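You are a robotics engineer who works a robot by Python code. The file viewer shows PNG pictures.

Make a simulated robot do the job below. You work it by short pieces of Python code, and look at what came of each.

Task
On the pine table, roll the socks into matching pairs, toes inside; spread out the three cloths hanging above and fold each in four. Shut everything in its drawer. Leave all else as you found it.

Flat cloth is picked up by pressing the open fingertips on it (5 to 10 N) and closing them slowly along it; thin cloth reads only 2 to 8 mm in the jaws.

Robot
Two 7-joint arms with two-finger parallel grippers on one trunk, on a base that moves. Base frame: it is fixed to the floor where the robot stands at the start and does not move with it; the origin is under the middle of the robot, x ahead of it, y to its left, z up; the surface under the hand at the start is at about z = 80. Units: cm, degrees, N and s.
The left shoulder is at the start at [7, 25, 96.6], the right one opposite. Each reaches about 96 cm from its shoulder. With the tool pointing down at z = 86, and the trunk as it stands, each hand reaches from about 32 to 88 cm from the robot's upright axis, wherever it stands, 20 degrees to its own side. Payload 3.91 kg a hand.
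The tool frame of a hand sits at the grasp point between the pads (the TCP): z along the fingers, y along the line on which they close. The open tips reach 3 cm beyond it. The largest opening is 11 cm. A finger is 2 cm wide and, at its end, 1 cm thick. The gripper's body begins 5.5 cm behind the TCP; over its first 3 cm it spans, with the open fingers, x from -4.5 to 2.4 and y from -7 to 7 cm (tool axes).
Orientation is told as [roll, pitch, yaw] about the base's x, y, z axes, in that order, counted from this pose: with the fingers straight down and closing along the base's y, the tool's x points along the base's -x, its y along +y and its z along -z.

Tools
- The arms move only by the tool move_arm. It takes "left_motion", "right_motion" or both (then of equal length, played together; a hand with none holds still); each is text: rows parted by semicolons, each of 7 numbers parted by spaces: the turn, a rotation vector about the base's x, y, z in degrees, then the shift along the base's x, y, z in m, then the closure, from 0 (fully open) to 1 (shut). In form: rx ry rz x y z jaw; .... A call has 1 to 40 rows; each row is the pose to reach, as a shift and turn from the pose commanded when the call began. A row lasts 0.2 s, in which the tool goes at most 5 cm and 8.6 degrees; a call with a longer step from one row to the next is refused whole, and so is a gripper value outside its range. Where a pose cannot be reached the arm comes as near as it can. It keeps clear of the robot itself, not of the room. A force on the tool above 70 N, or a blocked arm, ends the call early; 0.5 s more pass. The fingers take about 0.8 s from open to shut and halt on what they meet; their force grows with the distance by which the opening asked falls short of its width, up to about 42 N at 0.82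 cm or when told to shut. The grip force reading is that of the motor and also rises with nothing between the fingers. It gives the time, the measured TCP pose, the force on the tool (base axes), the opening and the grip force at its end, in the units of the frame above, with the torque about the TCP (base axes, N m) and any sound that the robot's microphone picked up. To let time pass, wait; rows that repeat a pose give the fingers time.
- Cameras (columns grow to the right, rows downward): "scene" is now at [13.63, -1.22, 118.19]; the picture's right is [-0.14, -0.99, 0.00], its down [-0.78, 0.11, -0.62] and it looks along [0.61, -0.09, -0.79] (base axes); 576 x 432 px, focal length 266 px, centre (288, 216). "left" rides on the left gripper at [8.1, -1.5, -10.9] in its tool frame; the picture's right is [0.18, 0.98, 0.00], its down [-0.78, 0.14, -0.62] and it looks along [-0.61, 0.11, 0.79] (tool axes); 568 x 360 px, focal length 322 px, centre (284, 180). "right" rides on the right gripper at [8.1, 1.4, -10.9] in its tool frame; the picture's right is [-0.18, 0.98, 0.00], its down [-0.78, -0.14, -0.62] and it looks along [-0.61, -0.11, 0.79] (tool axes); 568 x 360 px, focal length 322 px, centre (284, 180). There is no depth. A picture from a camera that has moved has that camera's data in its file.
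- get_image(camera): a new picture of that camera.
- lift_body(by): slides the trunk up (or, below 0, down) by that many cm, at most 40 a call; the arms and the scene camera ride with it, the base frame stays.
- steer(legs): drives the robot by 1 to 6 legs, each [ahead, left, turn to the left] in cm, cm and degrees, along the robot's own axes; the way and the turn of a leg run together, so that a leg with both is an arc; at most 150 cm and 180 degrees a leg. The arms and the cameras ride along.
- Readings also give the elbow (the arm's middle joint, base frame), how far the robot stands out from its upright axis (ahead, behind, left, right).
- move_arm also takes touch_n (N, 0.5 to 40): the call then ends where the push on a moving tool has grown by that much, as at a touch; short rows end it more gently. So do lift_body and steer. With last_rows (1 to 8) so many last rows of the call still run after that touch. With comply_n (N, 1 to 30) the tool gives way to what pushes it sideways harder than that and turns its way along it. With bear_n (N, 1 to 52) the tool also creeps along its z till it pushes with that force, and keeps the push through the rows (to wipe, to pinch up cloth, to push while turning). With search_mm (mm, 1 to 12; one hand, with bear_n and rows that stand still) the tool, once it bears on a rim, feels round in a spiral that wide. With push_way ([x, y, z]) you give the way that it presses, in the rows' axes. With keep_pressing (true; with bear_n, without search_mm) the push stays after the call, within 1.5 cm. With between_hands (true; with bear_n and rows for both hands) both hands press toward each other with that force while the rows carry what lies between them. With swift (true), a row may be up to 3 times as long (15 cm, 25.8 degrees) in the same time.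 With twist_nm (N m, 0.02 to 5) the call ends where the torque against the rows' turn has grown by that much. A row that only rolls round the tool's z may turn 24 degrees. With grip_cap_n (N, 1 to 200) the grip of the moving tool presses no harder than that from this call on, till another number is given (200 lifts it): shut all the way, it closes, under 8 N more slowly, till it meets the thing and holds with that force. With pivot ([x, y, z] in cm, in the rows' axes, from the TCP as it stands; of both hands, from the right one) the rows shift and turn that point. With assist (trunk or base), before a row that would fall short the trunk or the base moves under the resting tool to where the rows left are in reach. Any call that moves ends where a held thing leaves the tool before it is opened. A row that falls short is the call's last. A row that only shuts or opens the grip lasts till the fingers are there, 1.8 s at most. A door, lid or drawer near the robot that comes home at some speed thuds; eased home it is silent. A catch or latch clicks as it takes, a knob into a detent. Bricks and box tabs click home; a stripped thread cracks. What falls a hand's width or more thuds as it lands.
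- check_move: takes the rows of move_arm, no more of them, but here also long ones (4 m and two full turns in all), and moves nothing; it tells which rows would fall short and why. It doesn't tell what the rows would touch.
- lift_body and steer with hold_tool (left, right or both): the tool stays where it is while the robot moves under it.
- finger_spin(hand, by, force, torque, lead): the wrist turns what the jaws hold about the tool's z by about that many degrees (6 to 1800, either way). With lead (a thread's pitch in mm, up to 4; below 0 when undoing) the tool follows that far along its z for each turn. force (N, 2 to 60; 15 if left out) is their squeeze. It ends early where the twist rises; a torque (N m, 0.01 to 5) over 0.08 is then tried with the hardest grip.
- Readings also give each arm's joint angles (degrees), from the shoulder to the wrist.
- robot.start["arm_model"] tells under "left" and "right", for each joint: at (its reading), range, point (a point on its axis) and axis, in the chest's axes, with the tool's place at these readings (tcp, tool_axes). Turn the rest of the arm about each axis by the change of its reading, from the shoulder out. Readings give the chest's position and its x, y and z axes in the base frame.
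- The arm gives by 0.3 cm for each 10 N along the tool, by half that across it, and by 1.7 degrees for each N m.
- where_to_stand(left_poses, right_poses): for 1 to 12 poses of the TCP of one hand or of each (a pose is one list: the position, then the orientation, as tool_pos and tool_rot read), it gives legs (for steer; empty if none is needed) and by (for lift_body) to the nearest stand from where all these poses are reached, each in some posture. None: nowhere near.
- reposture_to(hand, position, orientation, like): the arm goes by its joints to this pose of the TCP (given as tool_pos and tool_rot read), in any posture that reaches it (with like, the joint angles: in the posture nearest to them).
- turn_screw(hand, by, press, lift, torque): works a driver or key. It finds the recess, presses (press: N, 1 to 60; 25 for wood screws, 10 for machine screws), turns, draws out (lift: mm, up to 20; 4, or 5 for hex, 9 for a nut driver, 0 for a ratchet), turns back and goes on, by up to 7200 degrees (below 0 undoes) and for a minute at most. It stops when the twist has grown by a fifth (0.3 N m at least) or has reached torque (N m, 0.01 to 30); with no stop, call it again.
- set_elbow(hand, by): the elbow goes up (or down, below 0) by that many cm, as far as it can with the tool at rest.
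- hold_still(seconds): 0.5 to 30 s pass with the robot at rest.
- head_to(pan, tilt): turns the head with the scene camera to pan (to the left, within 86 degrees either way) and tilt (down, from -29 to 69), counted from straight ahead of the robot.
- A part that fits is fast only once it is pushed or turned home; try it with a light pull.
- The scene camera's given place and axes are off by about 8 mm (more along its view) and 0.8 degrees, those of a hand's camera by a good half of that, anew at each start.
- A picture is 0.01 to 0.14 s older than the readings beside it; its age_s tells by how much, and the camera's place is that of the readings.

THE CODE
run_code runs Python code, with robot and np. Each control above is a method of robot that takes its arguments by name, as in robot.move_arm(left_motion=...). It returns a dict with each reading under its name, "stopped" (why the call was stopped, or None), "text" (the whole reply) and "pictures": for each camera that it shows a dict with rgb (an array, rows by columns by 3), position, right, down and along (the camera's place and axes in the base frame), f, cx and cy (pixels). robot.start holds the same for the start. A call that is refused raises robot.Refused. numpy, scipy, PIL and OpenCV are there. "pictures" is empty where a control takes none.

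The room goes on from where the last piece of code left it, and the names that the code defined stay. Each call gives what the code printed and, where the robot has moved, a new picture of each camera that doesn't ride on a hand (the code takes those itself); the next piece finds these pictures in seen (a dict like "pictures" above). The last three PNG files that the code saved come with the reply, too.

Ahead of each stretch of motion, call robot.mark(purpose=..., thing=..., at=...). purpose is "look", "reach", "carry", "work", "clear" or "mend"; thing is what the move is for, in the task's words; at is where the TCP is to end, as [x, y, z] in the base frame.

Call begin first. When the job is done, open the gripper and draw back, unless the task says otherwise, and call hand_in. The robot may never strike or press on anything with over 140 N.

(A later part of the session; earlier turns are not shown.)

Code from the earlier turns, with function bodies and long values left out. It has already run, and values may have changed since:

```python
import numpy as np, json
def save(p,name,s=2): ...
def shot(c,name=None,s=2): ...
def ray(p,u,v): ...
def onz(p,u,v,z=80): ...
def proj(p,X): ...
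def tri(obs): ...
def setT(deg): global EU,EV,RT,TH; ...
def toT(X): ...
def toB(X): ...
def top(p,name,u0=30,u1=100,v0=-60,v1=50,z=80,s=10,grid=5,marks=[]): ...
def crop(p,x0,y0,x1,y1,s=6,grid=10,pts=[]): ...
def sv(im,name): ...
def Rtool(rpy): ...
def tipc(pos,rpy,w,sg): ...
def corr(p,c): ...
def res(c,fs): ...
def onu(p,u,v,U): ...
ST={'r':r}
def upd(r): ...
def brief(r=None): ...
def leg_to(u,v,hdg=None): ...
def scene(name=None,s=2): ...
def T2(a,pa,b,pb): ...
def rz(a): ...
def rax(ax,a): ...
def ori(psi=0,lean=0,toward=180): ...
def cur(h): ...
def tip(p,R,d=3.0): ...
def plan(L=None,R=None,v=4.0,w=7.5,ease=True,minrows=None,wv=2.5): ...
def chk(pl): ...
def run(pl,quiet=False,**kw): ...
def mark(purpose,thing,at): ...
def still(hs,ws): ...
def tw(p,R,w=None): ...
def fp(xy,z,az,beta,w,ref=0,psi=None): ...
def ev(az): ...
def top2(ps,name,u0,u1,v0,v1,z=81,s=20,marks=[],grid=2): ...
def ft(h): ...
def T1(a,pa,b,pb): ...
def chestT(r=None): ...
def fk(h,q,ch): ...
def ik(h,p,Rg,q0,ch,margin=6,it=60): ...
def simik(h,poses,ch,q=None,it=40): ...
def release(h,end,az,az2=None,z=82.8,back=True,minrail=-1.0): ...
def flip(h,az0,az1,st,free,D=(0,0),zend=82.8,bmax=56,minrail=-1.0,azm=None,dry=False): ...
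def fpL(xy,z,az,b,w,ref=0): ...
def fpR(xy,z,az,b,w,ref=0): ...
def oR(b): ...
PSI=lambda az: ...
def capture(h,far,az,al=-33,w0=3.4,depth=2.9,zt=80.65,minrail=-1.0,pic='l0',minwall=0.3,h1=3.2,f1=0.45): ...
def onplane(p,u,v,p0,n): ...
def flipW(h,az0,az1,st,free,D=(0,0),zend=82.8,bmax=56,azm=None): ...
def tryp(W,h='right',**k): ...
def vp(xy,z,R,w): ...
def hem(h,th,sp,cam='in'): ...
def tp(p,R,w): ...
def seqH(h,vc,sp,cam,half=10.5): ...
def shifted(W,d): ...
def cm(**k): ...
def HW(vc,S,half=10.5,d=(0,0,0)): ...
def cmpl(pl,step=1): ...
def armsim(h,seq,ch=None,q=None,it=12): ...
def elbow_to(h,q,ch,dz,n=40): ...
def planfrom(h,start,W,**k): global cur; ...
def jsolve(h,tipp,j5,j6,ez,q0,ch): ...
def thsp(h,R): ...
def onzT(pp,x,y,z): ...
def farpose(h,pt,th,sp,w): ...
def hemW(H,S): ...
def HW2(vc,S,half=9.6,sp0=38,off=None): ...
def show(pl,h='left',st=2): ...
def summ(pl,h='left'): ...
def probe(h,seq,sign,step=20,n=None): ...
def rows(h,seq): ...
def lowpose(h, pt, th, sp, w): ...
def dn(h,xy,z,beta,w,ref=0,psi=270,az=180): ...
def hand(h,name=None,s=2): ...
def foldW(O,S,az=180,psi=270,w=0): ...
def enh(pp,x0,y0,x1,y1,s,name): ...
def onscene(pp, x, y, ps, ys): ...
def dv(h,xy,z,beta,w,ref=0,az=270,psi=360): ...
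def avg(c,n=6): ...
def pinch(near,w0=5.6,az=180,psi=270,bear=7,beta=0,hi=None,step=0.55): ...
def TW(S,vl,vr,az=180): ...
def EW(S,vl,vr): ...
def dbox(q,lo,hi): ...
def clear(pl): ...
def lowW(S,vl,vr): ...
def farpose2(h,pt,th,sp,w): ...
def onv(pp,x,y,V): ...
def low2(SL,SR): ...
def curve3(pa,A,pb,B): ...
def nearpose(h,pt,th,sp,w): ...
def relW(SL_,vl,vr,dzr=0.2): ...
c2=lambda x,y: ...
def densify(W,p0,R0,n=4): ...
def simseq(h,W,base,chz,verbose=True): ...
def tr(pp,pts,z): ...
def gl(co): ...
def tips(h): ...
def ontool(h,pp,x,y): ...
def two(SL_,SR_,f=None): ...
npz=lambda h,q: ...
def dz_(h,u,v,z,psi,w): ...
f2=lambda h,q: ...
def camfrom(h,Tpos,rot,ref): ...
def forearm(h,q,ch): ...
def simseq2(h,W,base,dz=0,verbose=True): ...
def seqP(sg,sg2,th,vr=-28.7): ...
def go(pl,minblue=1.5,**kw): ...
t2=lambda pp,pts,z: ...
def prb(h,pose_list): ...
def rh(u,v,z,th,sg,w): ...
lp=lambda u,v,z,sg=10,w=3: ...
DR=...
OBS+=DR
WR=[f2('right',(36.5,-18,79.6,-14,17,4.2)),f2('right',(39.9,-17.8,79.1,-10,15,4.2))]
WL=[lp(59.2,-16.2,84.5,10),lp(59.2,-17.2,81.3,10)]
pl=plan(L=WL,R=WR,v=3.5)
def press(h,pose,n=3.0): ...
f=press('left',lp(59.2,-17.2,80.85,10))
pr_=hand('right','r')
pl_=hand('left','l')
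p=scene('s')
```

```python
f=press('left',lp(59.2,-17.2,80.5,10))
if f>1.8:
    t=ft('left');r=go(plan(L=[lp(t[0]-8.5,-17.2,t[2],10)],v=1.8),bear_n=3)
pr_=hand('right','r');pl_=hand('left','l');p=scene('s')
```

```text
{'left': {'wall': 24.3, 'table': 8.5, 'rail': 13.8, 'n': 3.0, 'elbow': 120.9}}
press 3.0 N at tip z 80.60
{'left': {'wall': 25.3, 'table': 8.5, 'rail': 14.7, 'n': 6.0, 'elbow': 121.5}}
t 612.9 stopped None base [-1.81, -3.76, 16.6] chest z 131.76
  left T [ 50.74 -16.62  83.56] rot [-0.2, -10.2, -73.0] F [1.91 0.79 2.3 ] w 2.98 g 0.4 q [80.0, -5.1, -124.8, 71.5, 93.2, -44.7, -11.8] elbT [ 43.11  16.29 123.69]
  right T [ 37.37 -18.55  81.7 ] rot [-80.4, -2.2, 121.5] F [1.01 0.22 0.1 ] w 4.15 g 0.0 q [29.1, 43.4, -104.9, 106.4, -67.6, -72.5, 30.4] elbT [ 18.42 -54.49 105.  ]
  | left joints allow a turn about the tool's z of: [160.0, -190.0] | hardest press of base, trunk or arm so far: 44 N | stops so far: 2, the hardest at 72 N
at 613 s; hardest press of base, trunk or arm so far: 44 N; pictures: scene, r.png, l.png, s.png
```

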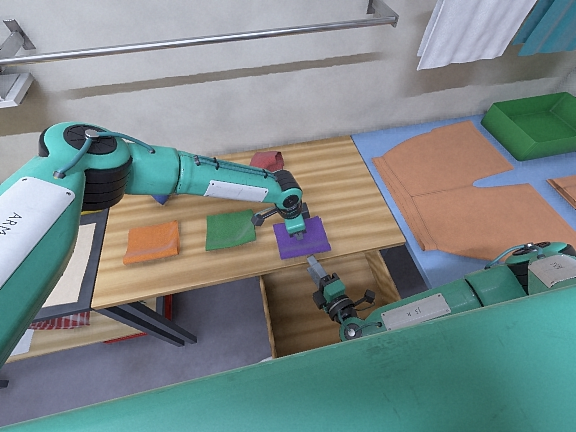

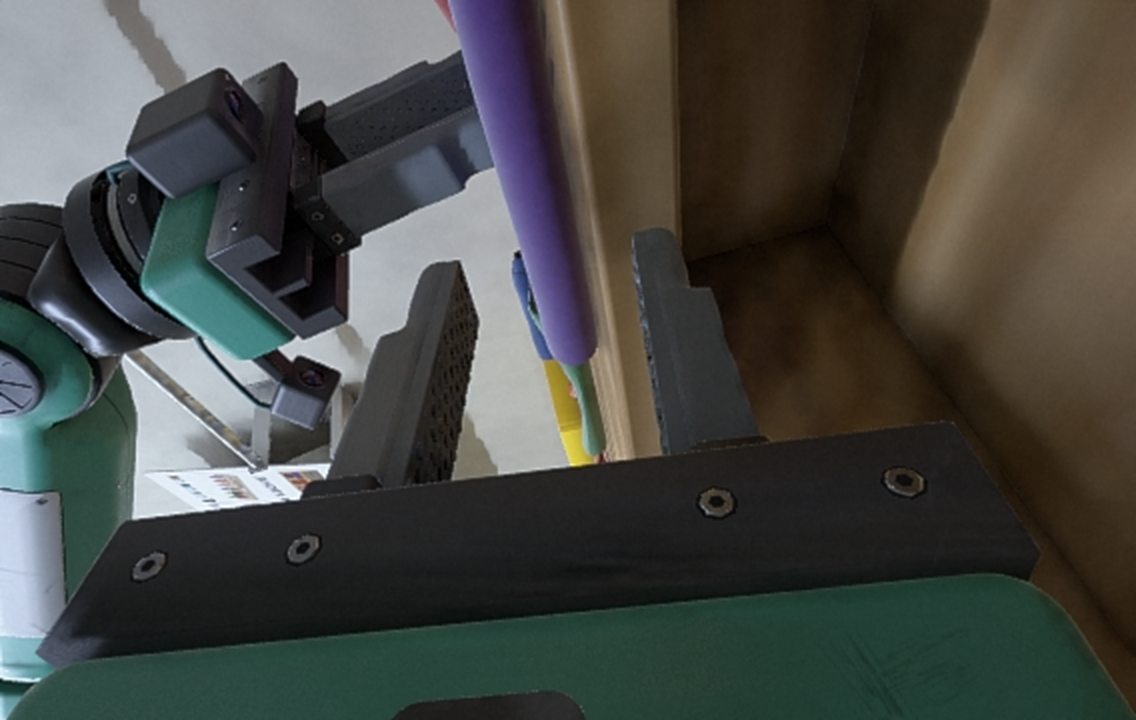

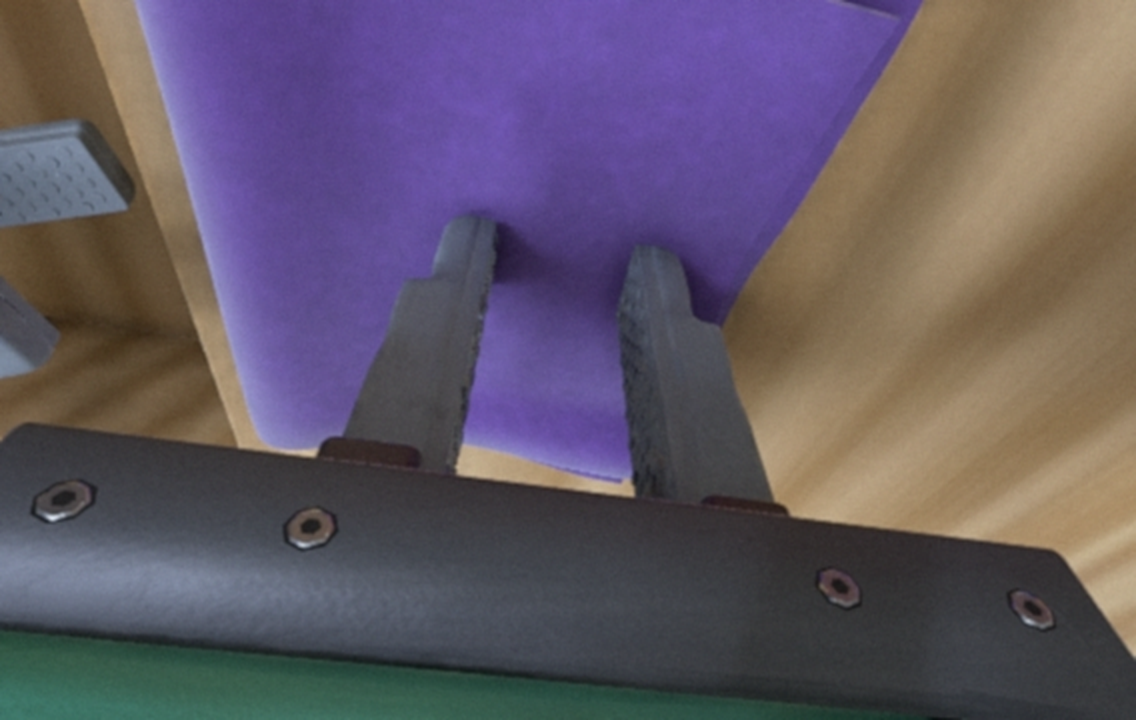

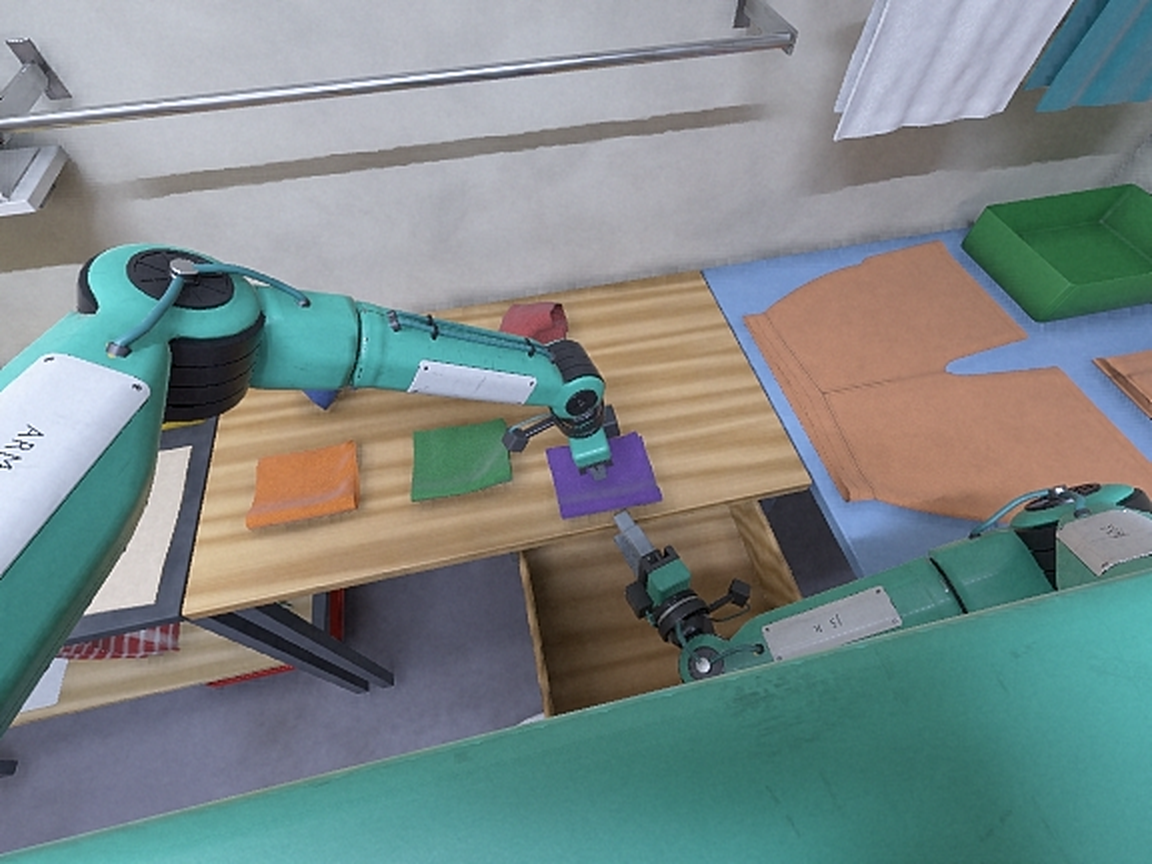

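```python
t=ft('left');r=go(plan(L=[lp(t[0]-5.7,-17.2,t[2],10)],v=1.5),bear_n=3)
pr_=hand('right','r');pl_=hand('left','l')
```

```text
{'left': {'wall': 33.5, 'table': 8.5, 'rail': 22.4, 'n': 5.0, 'elbow': 123.7}}
t 614.3 stopped None base [-1.81, -3.76, 16.6] chest z 131.76
  left T [ 45.03 -16.65  83.5 ] rot [0.0, -10.1, -73.5] F [1.64 1.28 2.6 ] w 2.98 g 0.6 q [81.5, -5.1, -127.0, 81.6, 85.1, -43.0, 1.2] elbT [ 43.21  16.37 124.7 ]
  right T [ 37.37 -18.54  81.69] rot [-80.4, -2.2, 121.5] F [ 0.89 -0.16  0.  ] w 4.15 g 0.1 q [29.1, 43.4, -104.9, 106.4, -67.6, -72.5, 30.4] elbT [ 18.42 -54.49 105.  ]
  | left joints allow a turn about the tool's z of: [170.0, -170.0] | hardest press of base, trunk or arm so far: 44 N | stops so far: 2, the hardest at 72 N
at 614 s; hardest press of base, trunk or arm so far: 44 N; pictures: scene, r.png, l.png
```

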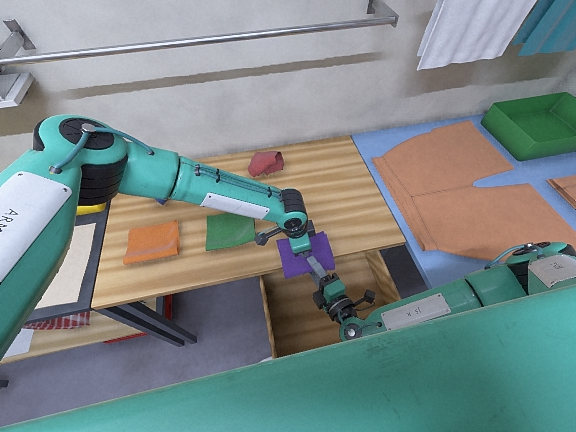

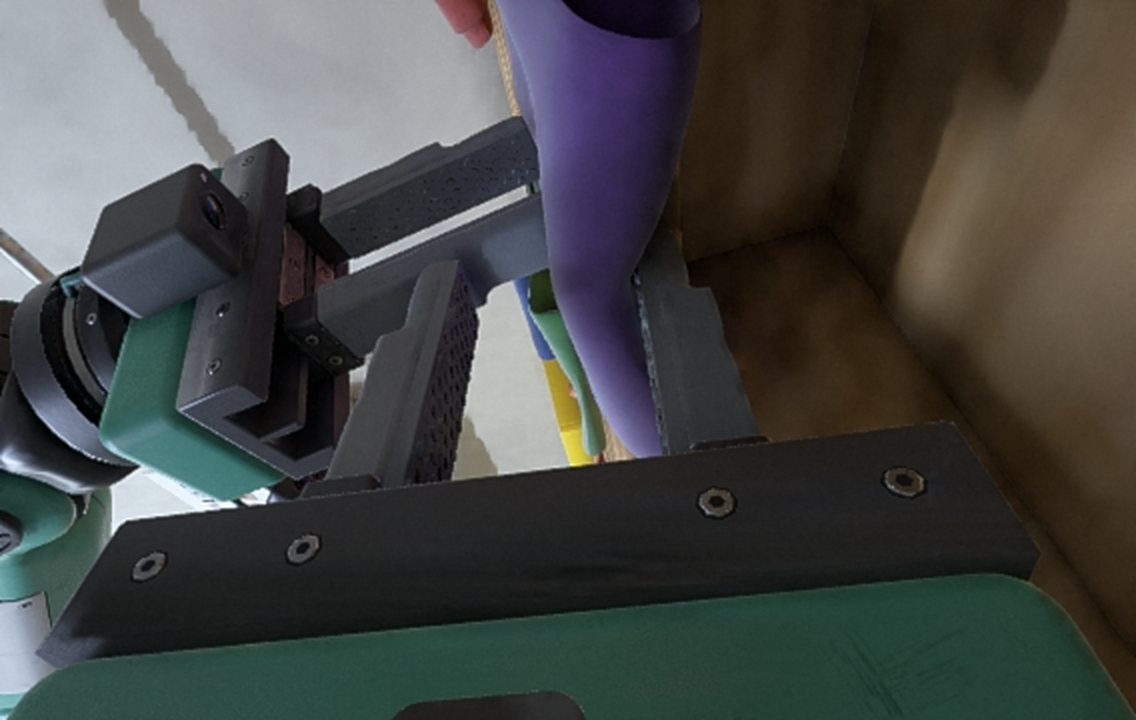

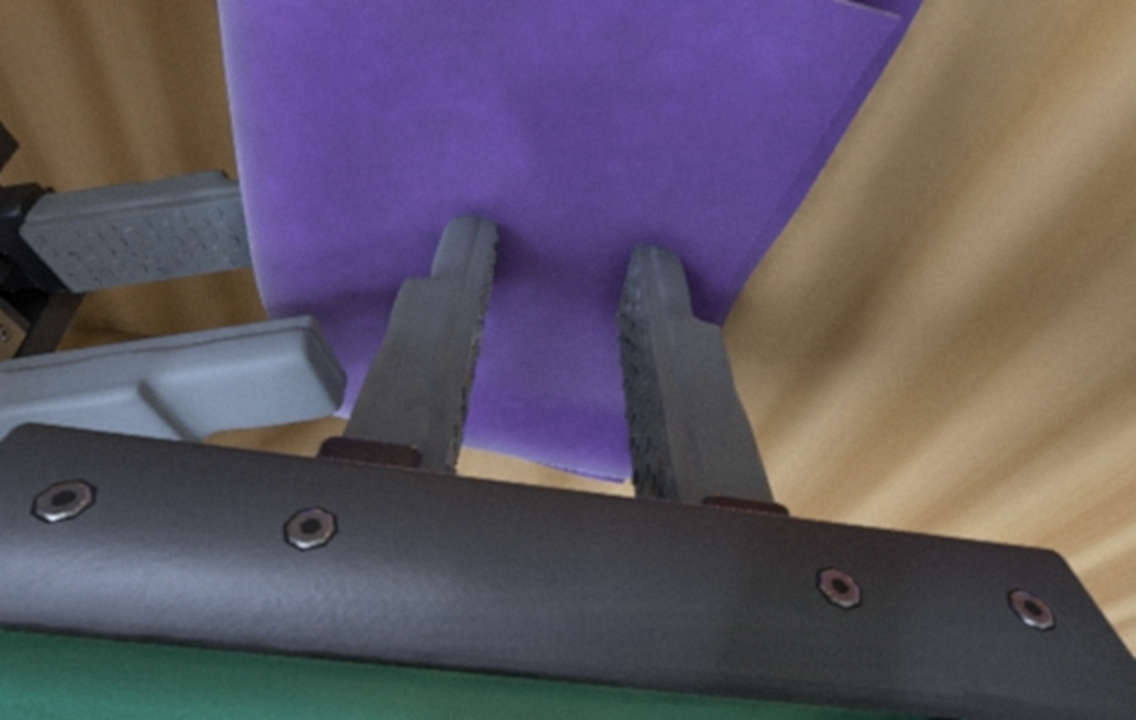

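```python
for z in(79.6,80.2,80.8): print(z,onzT(pl_,240,200,z),onzT(pl_,220,10,z),onzT(pl_,268,310,z))
print('finger base',onzT(pl_,24,232,80.3),'finger step',onzT(pl_,222,172,79.0))
for x,y in[(665,38),(700,20),(570,15)]: print(onv(pr_,x,y,-25.2))
print([onv(pr_,x,y,-18.0) for x,y in[(552,290),(590,300),(634,275)]])
p=scene();sv(crop(p,265,215,350,300,s=10),'c')
```

```text
79.6 [ 36.93 -17.45  79.6 ] [ 37.42 -12.85  79.6 ] [ 37.   -21.32  79.6 ]
80.2 [ 37.23 -16.97  80.2 ] [ 37.69 -12.58  80.2 ] [ 37.29 -20.67  80.2 ]
80.8 [ 37.53 -16.49  80.8 ] [ 37.97 -12.31  80.8 ] [ 37.59 -20.01  80.8 ]
finger base [ 31.69 -18.95  80.3 ] finger step [ 36.34 -17.14  79.  ]
[ 36.32 -25.2   79.35]
[ 36.5  -25.2   78.84]
[ 37.55 -25.2   80.25]
[array([ 39.79, -18.  ,  81.24]), array([ 39.13, -18.  ,  80.46]), array([ 39.53, -18.  ,  79.26])]
at 614 s; hardest press of base, trunk or arm so far: 44 N; pictures: c.png
```

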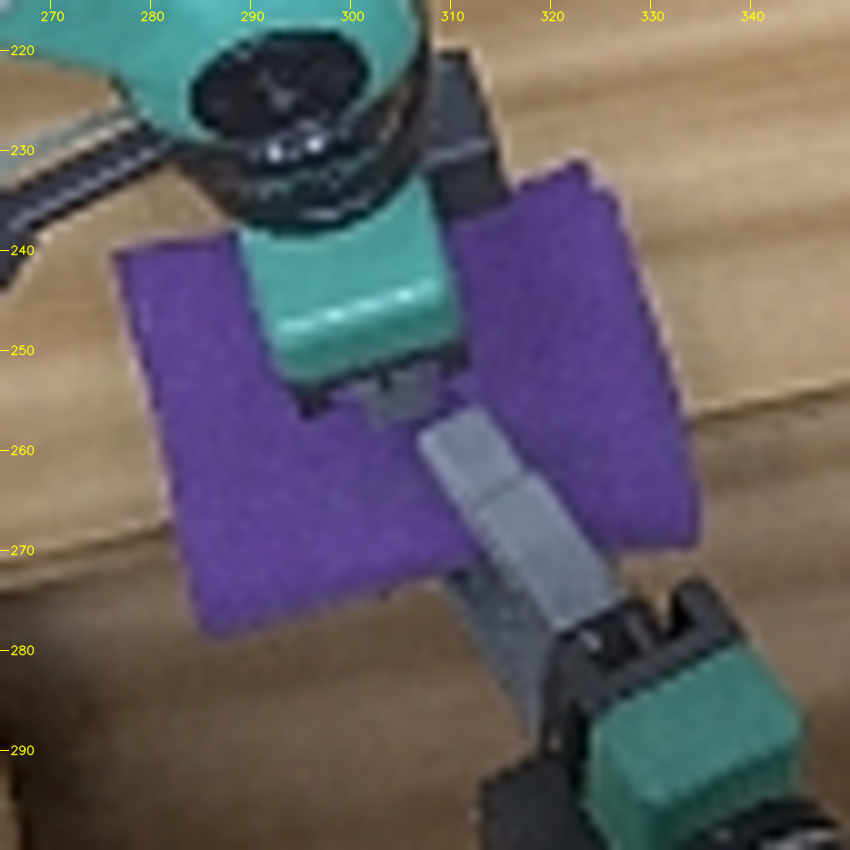

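```python
WR=[f2('right',q) for q in[(40.2,-17.8,79.7,-9,15,2.8),(40.25,-17.8,80.1,-8,15,1.2),(40.2,-17.8,80.3,-8,15,0)]]
pl=plan(R=WR,v=1.2,wv=1.5,minrows=[1,1,1]);print([round(q[2],2) for q in pl['right']])
mark('reach','purple cloth',WR[-1][0])
r=go(pl)
if r['right_width']>0.25:
    t=ft('left')
    WL=[lp(t[0]+0.5,-17,84,10),lp(51,-9,88,11),lp(57.5,1,86,10)]
    WR=[rh(40.1,-17.8,80.6,-8,15,0),rh(37,-17.8,83.5,-12,15,0),rh(31.5,-17.8,86,-16,14,0)]
    pl=plan(L=WL,R=WR,v=3.0,minrows=[1.5,1,1])
    mark('carry','purple cloth',WR[-1][0])
    r=go(pl)
p=scene('s');pr_=hand('right','r');pl_=hand('left','l')
```

```text
[np.float64(3.61), np.float64(2.52), np.float64(1.37), np.float64(0.41), np.float64(0.0)]
blue 10.1
{'right': {'wall': 56.5, 'table': 4.3, 'rail': 47.2, 'n': 5.0, 'elbow': 104.4}}
t 621.2 stopped None base [-1.81, -3.76, 16.6] chest z 131.76
  left T [ 45.01 -16.66  83.51] rot [-0.1, -10.1, -73.5] F [1.64 1.28 2.9 ] w 2.98 g 0.4 q [81.5, -5.1, -126.9, 81.6, 85.3, -43.0, 1.0] elbT [ 43.21  16.37 124.7 ]
  right T [ 37.43 -18.57  80.87] rot [-82.3, -2.4, 121.5] F [ 0.13 -0.25  0.2 ] w 0.65 g 14.0 q [28.3, 42.4, -104.8, 103.7, -70.2, -73.2, 32.9] elbT [ 18.25 -54.03 104.39]
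  | right joints allow a turn about the tool's z of: [140.0, -220.0] | hardest press of base, trunk or arm so far: 44 N | stops so far: 2, the hardest at 72 N
blue 10.1
{'left': {'wall': 26.0, 'table': 9.8, 'rail': 13.9, 'n': 11.0, 'elbow': 125.4}, 'right': {'wall': 56.8, 'table': 4.4, 'rail': 47.9, 'n': 11.0, 'elbow': 104.4}}
t 624.0 stopped None base [-1.81, -3.76, 16.6] chest z 131.87
  left T [57.48  1.52 88.91] rot [0.0, -9.7, -73.1] F [0.81 1.32 0.5 ] w 2.98 g 0.0 q [87.0, 17.3, -123.6, 82.6, 96.9, -46.5, -27.4] elbT [ 42.74  31.75 128.81]
  right T [ 28.7  -18.53  86.8 ] rot [-74.5, -3.4, 120.1] F [ 0.66  0.11 -0.3 ] w 0.65 g 13.9 q [23.9, 48.2, -107.2, 122.1, -66.2, -79.0, 20.6] elbT [ 14.85 -56.98 106.01]
  | left joints allow a turn about the tool's z of: [140.0, -210.0] | right joints allow a turn about the tool's z of: [160.0, -210.0] | hardest press of base, trunk or arm so far: 44 N | stops so far: 2, the hardest at 72 N
at 625 s; hardest press of base, trunk or arm so far: 44 N; pictures: scene, s.png, r.png, l.png
```

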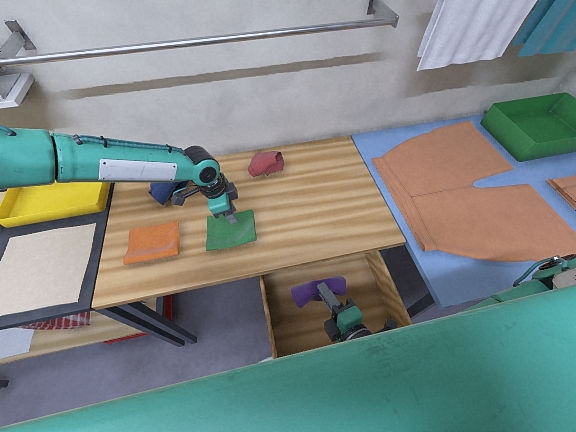

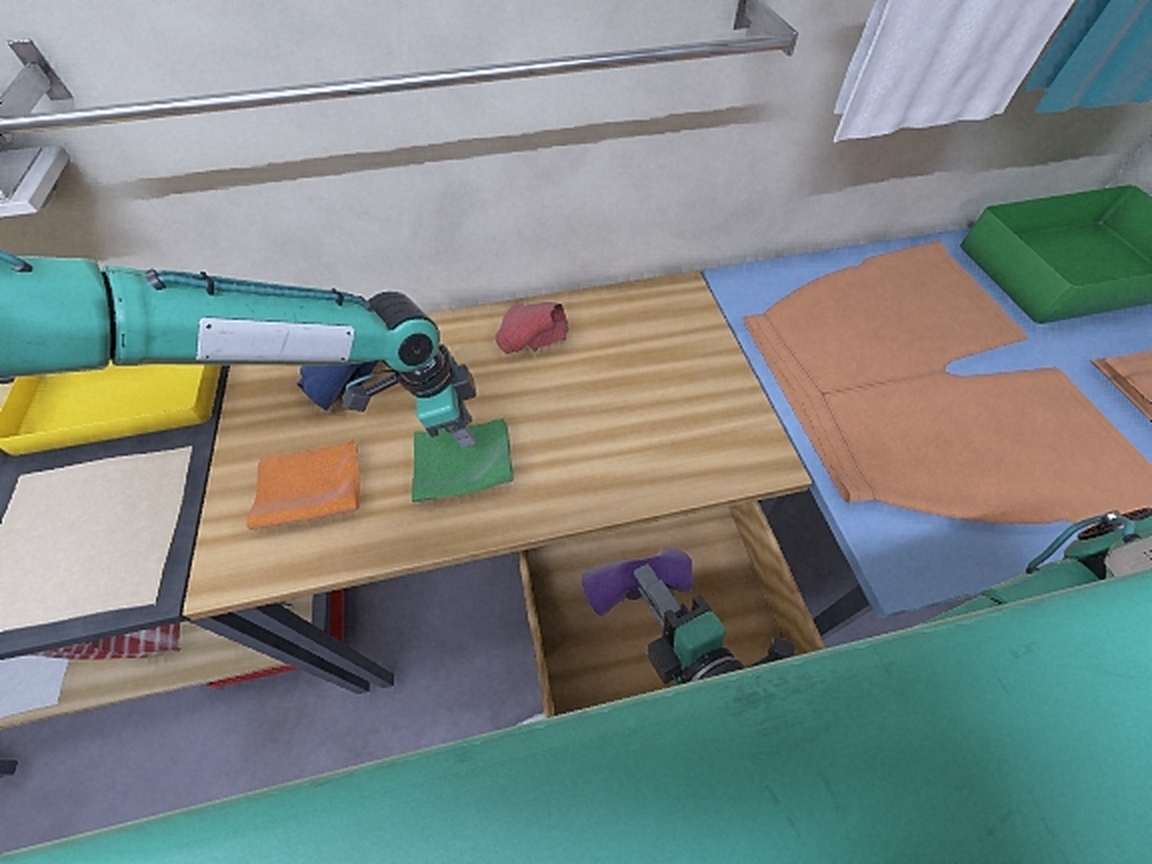

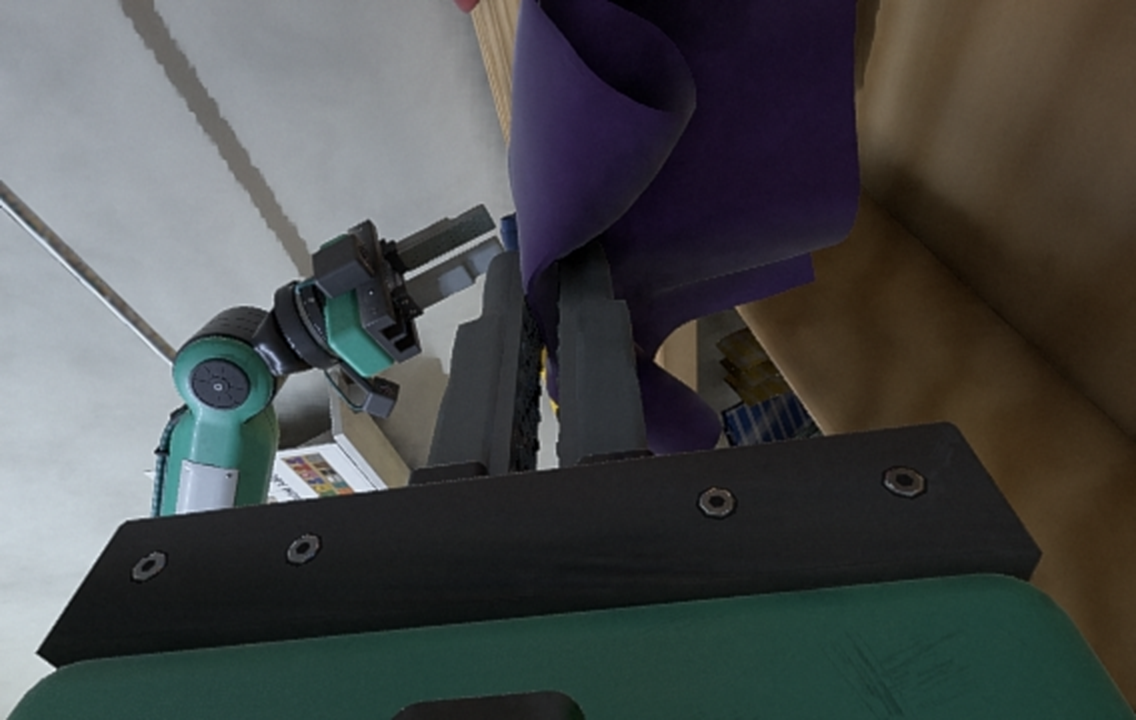

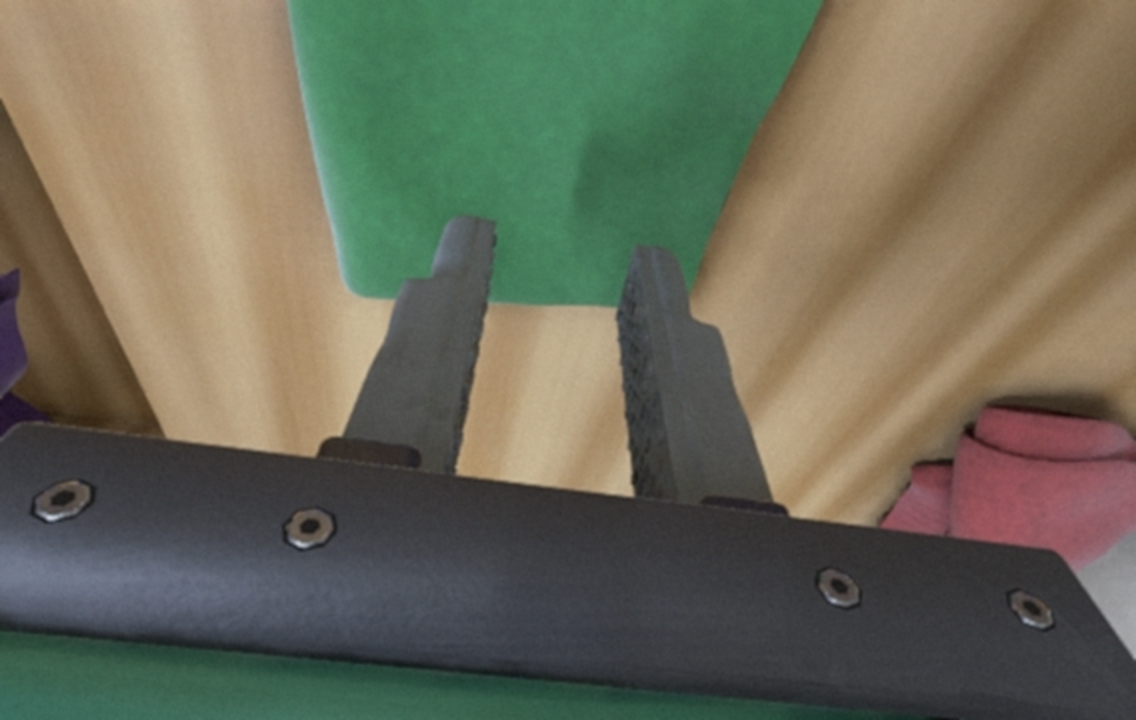

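```python
WR=[rh(26,-15.5,84.5,-50,15,0),rh(19.5,-13.2,82.5,-78,15,0),rh(17.2,-12.7,79,-90,15,0)]
pl=plan(R=WR,v=3.0);print(summ(pl,'right'))
ch=chestT();o=armsim('right',pl['right']);Wn=[rh(17.5,-12.7,75.3,-97,15,0),rh(21,-12.7,71.5,-107,15,0),rh(25,-12.7,67.7,-114,15,0)]
sq=densify(Wn,*pl['right'][-1][:2]);o2=armsim('right',sq,q=o[-1][0]);print(np.round(o2[-1][0]),np.round(o2[-1][3]),clear({'right':sq}))
mark('carry','purple cloth',Wn[-1][0])
r=go(pl)
p=scene('s');pr_=hand('right','r')
```

```text
end q [  32.   44. -100.  131.   23.  -69.    6.] elb 106..107 j5 -61..23 maxstep 9 err 0.0
[ 40.  35. -99.  96.  71. -56. -26.] [ 26. -50. 105.] {'right': {'wall': np.float64(51.4), 'table': np.float64(4.7), 'rail': np.float64(43.4), 'n': 12}}
blue 15.9
{'right': {'wall': 64.0, 'table': 8.3, 'rail': 52.1, 'n': 11.0, 'elbow': 106.1}}
t 628.3 stopped None base [-1.81, -3.76, 16.6] chest z 131.79
  left T [57.48  1.52 88.87] rot [0.0, -9.7, -73.1] F [1.13 1.33 0.4 ] w 2.98 g 0.1 q [87.1, 17.3, -123.6, 82.8, 96.8, -46.5, -27.2] elbT [ 42.77  31.85 128.81]
  right T [ 17.21 -13.4   81.85] rot [0.1, -15.1, 106.4] F [0.95 0.03 0.1 ] w 0.62 g 12.9 q [32.3, 43.9, -101.2, 131.4, 22.4, -68.9, 6.7] elbT [ 19.87 -54.83 106.08]
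  | right joints allow a turn about the tool's z of: [250.0, -220.0] | hardest press of base, trunk or arm so far: 44 N | stops so far: 2, the hardest at 72 N
at 629 s; hardest press of base, trunk or arm so far: 44 N; pictures: scene, s.png, r.png
```

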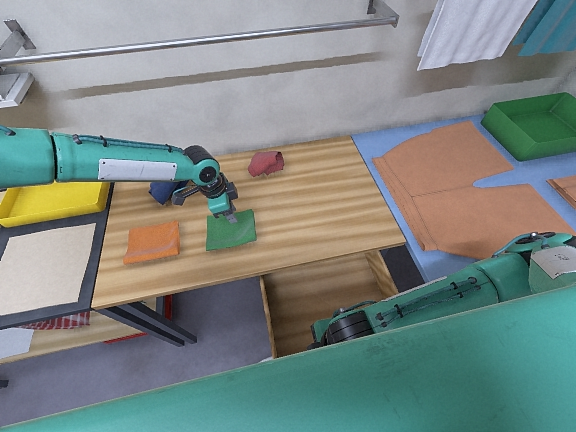

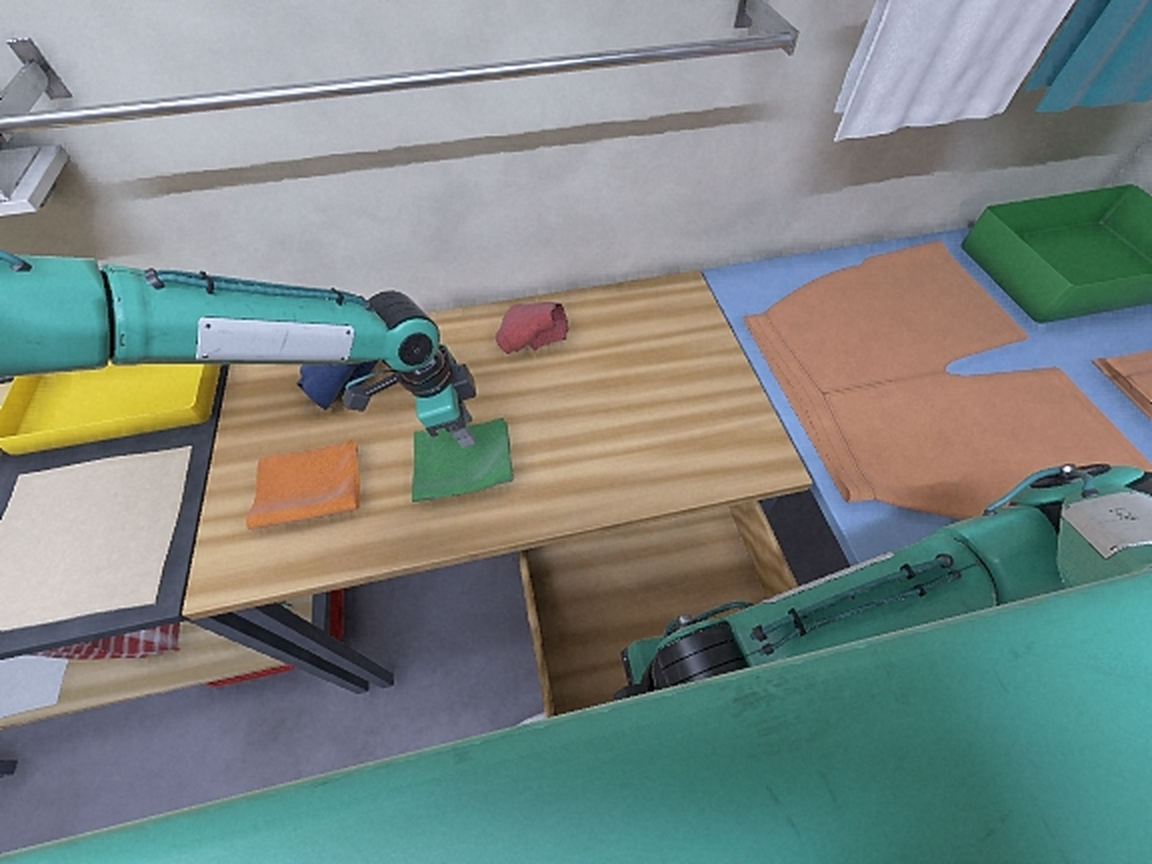

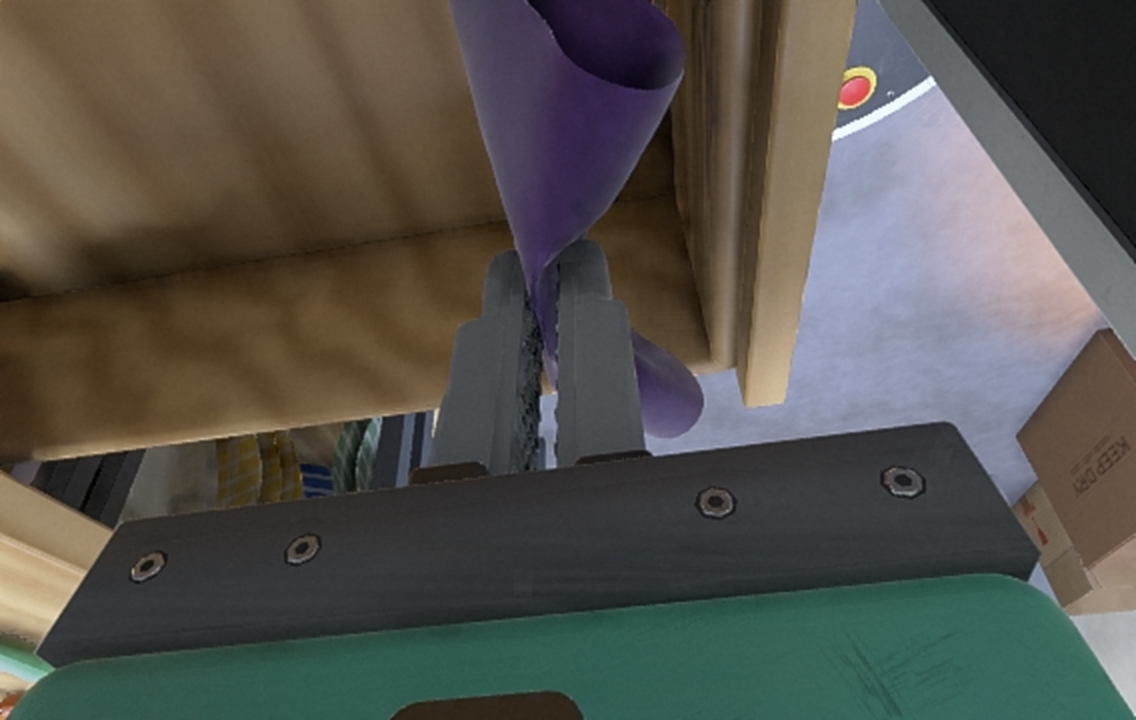

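```python
print('R end',onv(pr_,683,70,-20),onv(pr_,640,88,-20),'L end',onv(pr_,703,400,-5.6),onv(pr_,665,437,-5.6),'front wall',onv(pr_,712,360,-4.3),onv(pr_,676,195,-4.3))
WR=[rh(17.8,-12.7,78.2,-110,15,0),rh(18.0,-12.7,77.3,-130,15,0)]
pl=plan(R=WR,v=3.0);print(summ(pl,'right'))
r=go(pl)
p=scene('s');pr_=hand('right','r')
```

```text
R end [ 14.57 -20.    83.24] [ 15.09 -20.    83.44] L end [13.35 -5.6  78.54] [14.79 -5.6  79.75] front wall [12.54 -4.3  76.03] [12.32 -4.3  66.48]
end q [ 42.  39. -97. 109.  85. -66. -21.] elb 107..108 j5 29..85 maxstep 11 err 0.0
blue 17.0
{'right': {'wall': 53.3, 'table': 7.6, 'rail': 42.6, 'n': 7.0, 'elbow': 106.6}}
t 630.5 stopped None base [-1.81, -3.76, 16.6] chest z 131.79
  left T [57.48  1.52 88.91] rot [0.0, -9.7, -73.1] F [1.07 1.14 0.5 ] w 2.98 g 0.0 q [87.2, 17.3, -123.6, 82.9, 96.8, -46.5, -27.1] elbT [ 42.77  31.85 128.81]
  right T [ 19.86 -13.52  79.54] rot [40.9, -11.8, 97.1] F [0.56 0.46 0.3 ] w 0.45 g 42.2 q [40.2, 39.5, -95.8, 109.4, 83.7, -66.9, -20.6] elbT [ 24.7  -52.4  107.08]
  | right joints allow a turn about the tool's z of: [190.0, -150.0] | hardest press of base, trunk or arm so far: 44 N | stops so far: 2, the hardest at 72 N
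at 631 s; hardest press of base, trunk or arm so far: 44 N; pictures: scene, s.png, r.png
```

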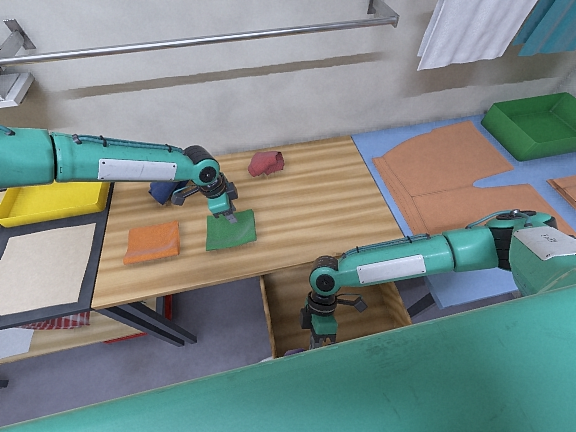

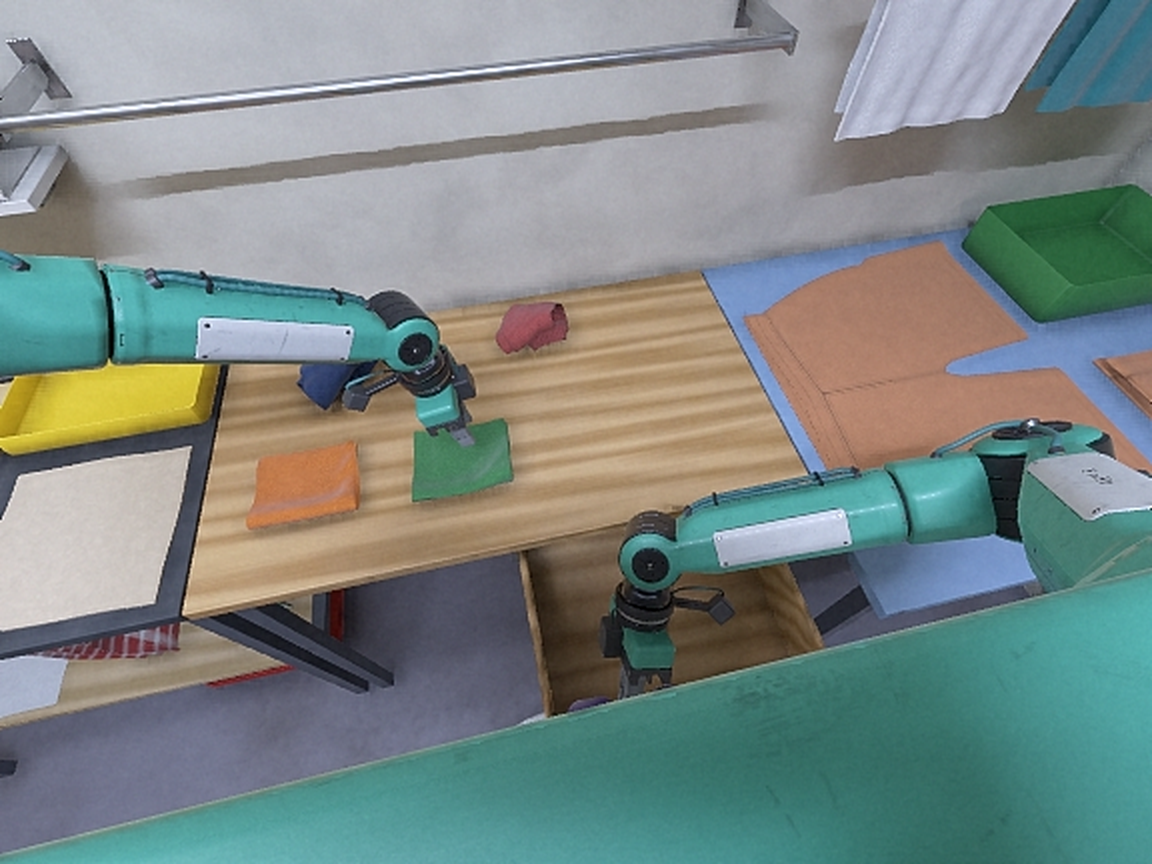

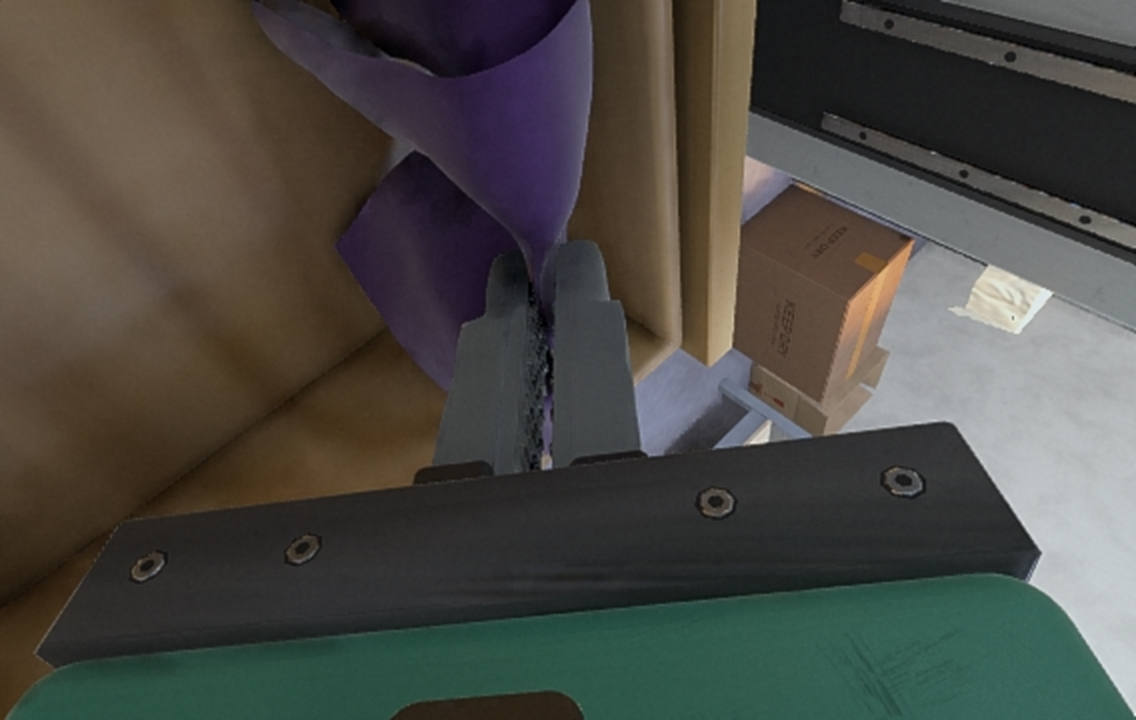

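```python
print('L corner',onv(pr_,337,245,-6.2),'R corner',onv(pr_,255,5,-19.5),'mid',onv(pr_,392,160,-12.7),'L upper',onv(pr_,446,388,-5.8),'bulb',onv(pr_,590,5,-20),onv(pr_,445,77,-20))
im=crop(pr_,100,0,340,240,s=4);im=np.clip((im/255.)**0.6*255,0,255).astype(np.uint8);sv(im,'c')
```

```text
L corner [19.1  -6.2  62.37] R corner [ 20.31 -19.5   73.01] mid [ 17.61 -12.7   69.19] L upper [20.35 -5.8  72.28] bulb [ 17.96 -20.    79.87] [ 20.27 -20.    79.49]
at 631 s; hardest press of base, trunk or arm so far: 44 N; pictures: c.png
```

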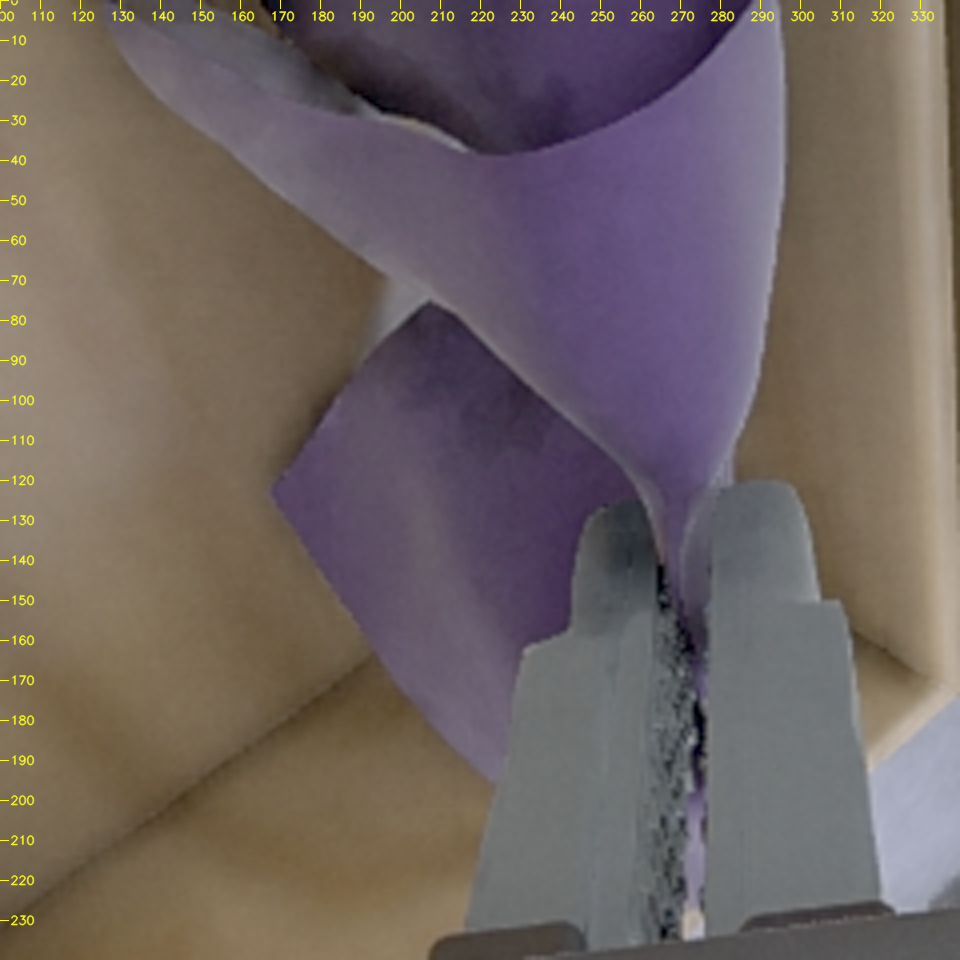

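```python
WR=[rh(15.9,-12.7,78.0,-128,15,0),rh(16.6,-12.7,76.2,-128,15,0),rh(20.6,-12.7,72.2,-124,15,0),rh(24.0,-12.7,68.9,-119,15,0),rh(25.2,-12.7,68.0,-117,15,0)]
pl=plan(R=WR,v=2.0);print(summ(pl,'right'))
r=go(pl)
p=scene('s');pr_=hand('right','r')
```

```text
end q [ 39.  34. -96.  94.  75. -59. -28.] elb 105..107 j5 75..82 maxstep 4 err 0.0
blue 14.1
{'right': {'wall': 50.2, 'table': 3.8, 'rail': 42.4, 'n': 9.0, 'elbow': 105.0}}
t 633.0 stopped None base [-1.81, -3.76, 16.6] chest z 131.85
  left T [57.47  1.53 88.92] rot [0.0, -9.7, -73.1] F [0.73 1.03 0.2 ] w 2.98 g 0.1 q [87.1, 17.3, -123.7, 82.8, 96.7, -46.5, -27.1] elbT [ 42.77  31.85 128.81]
  right T [ 26.47 -13.46  70.6 ] rot [28.1, -13.0, 99.9] F [ 0.11  0.38 -0.1 ] w 0.45 g 42.0 q [38.8, 34.1, -96.3, 94.8, 74.6, -59.5, -27.7] elbT [ 25.31 -49.26 105.11]
  | right joints allow a turn about the tool's z of: [250.0, -140.0] | hardest press of base, trunk or arm so far: 44 N | stops so far: 2, the hardest at 72 N
at 633 s; hardest press of base, trunk or arm so far: 44 N; pictures: scene, s.png, r.png
```

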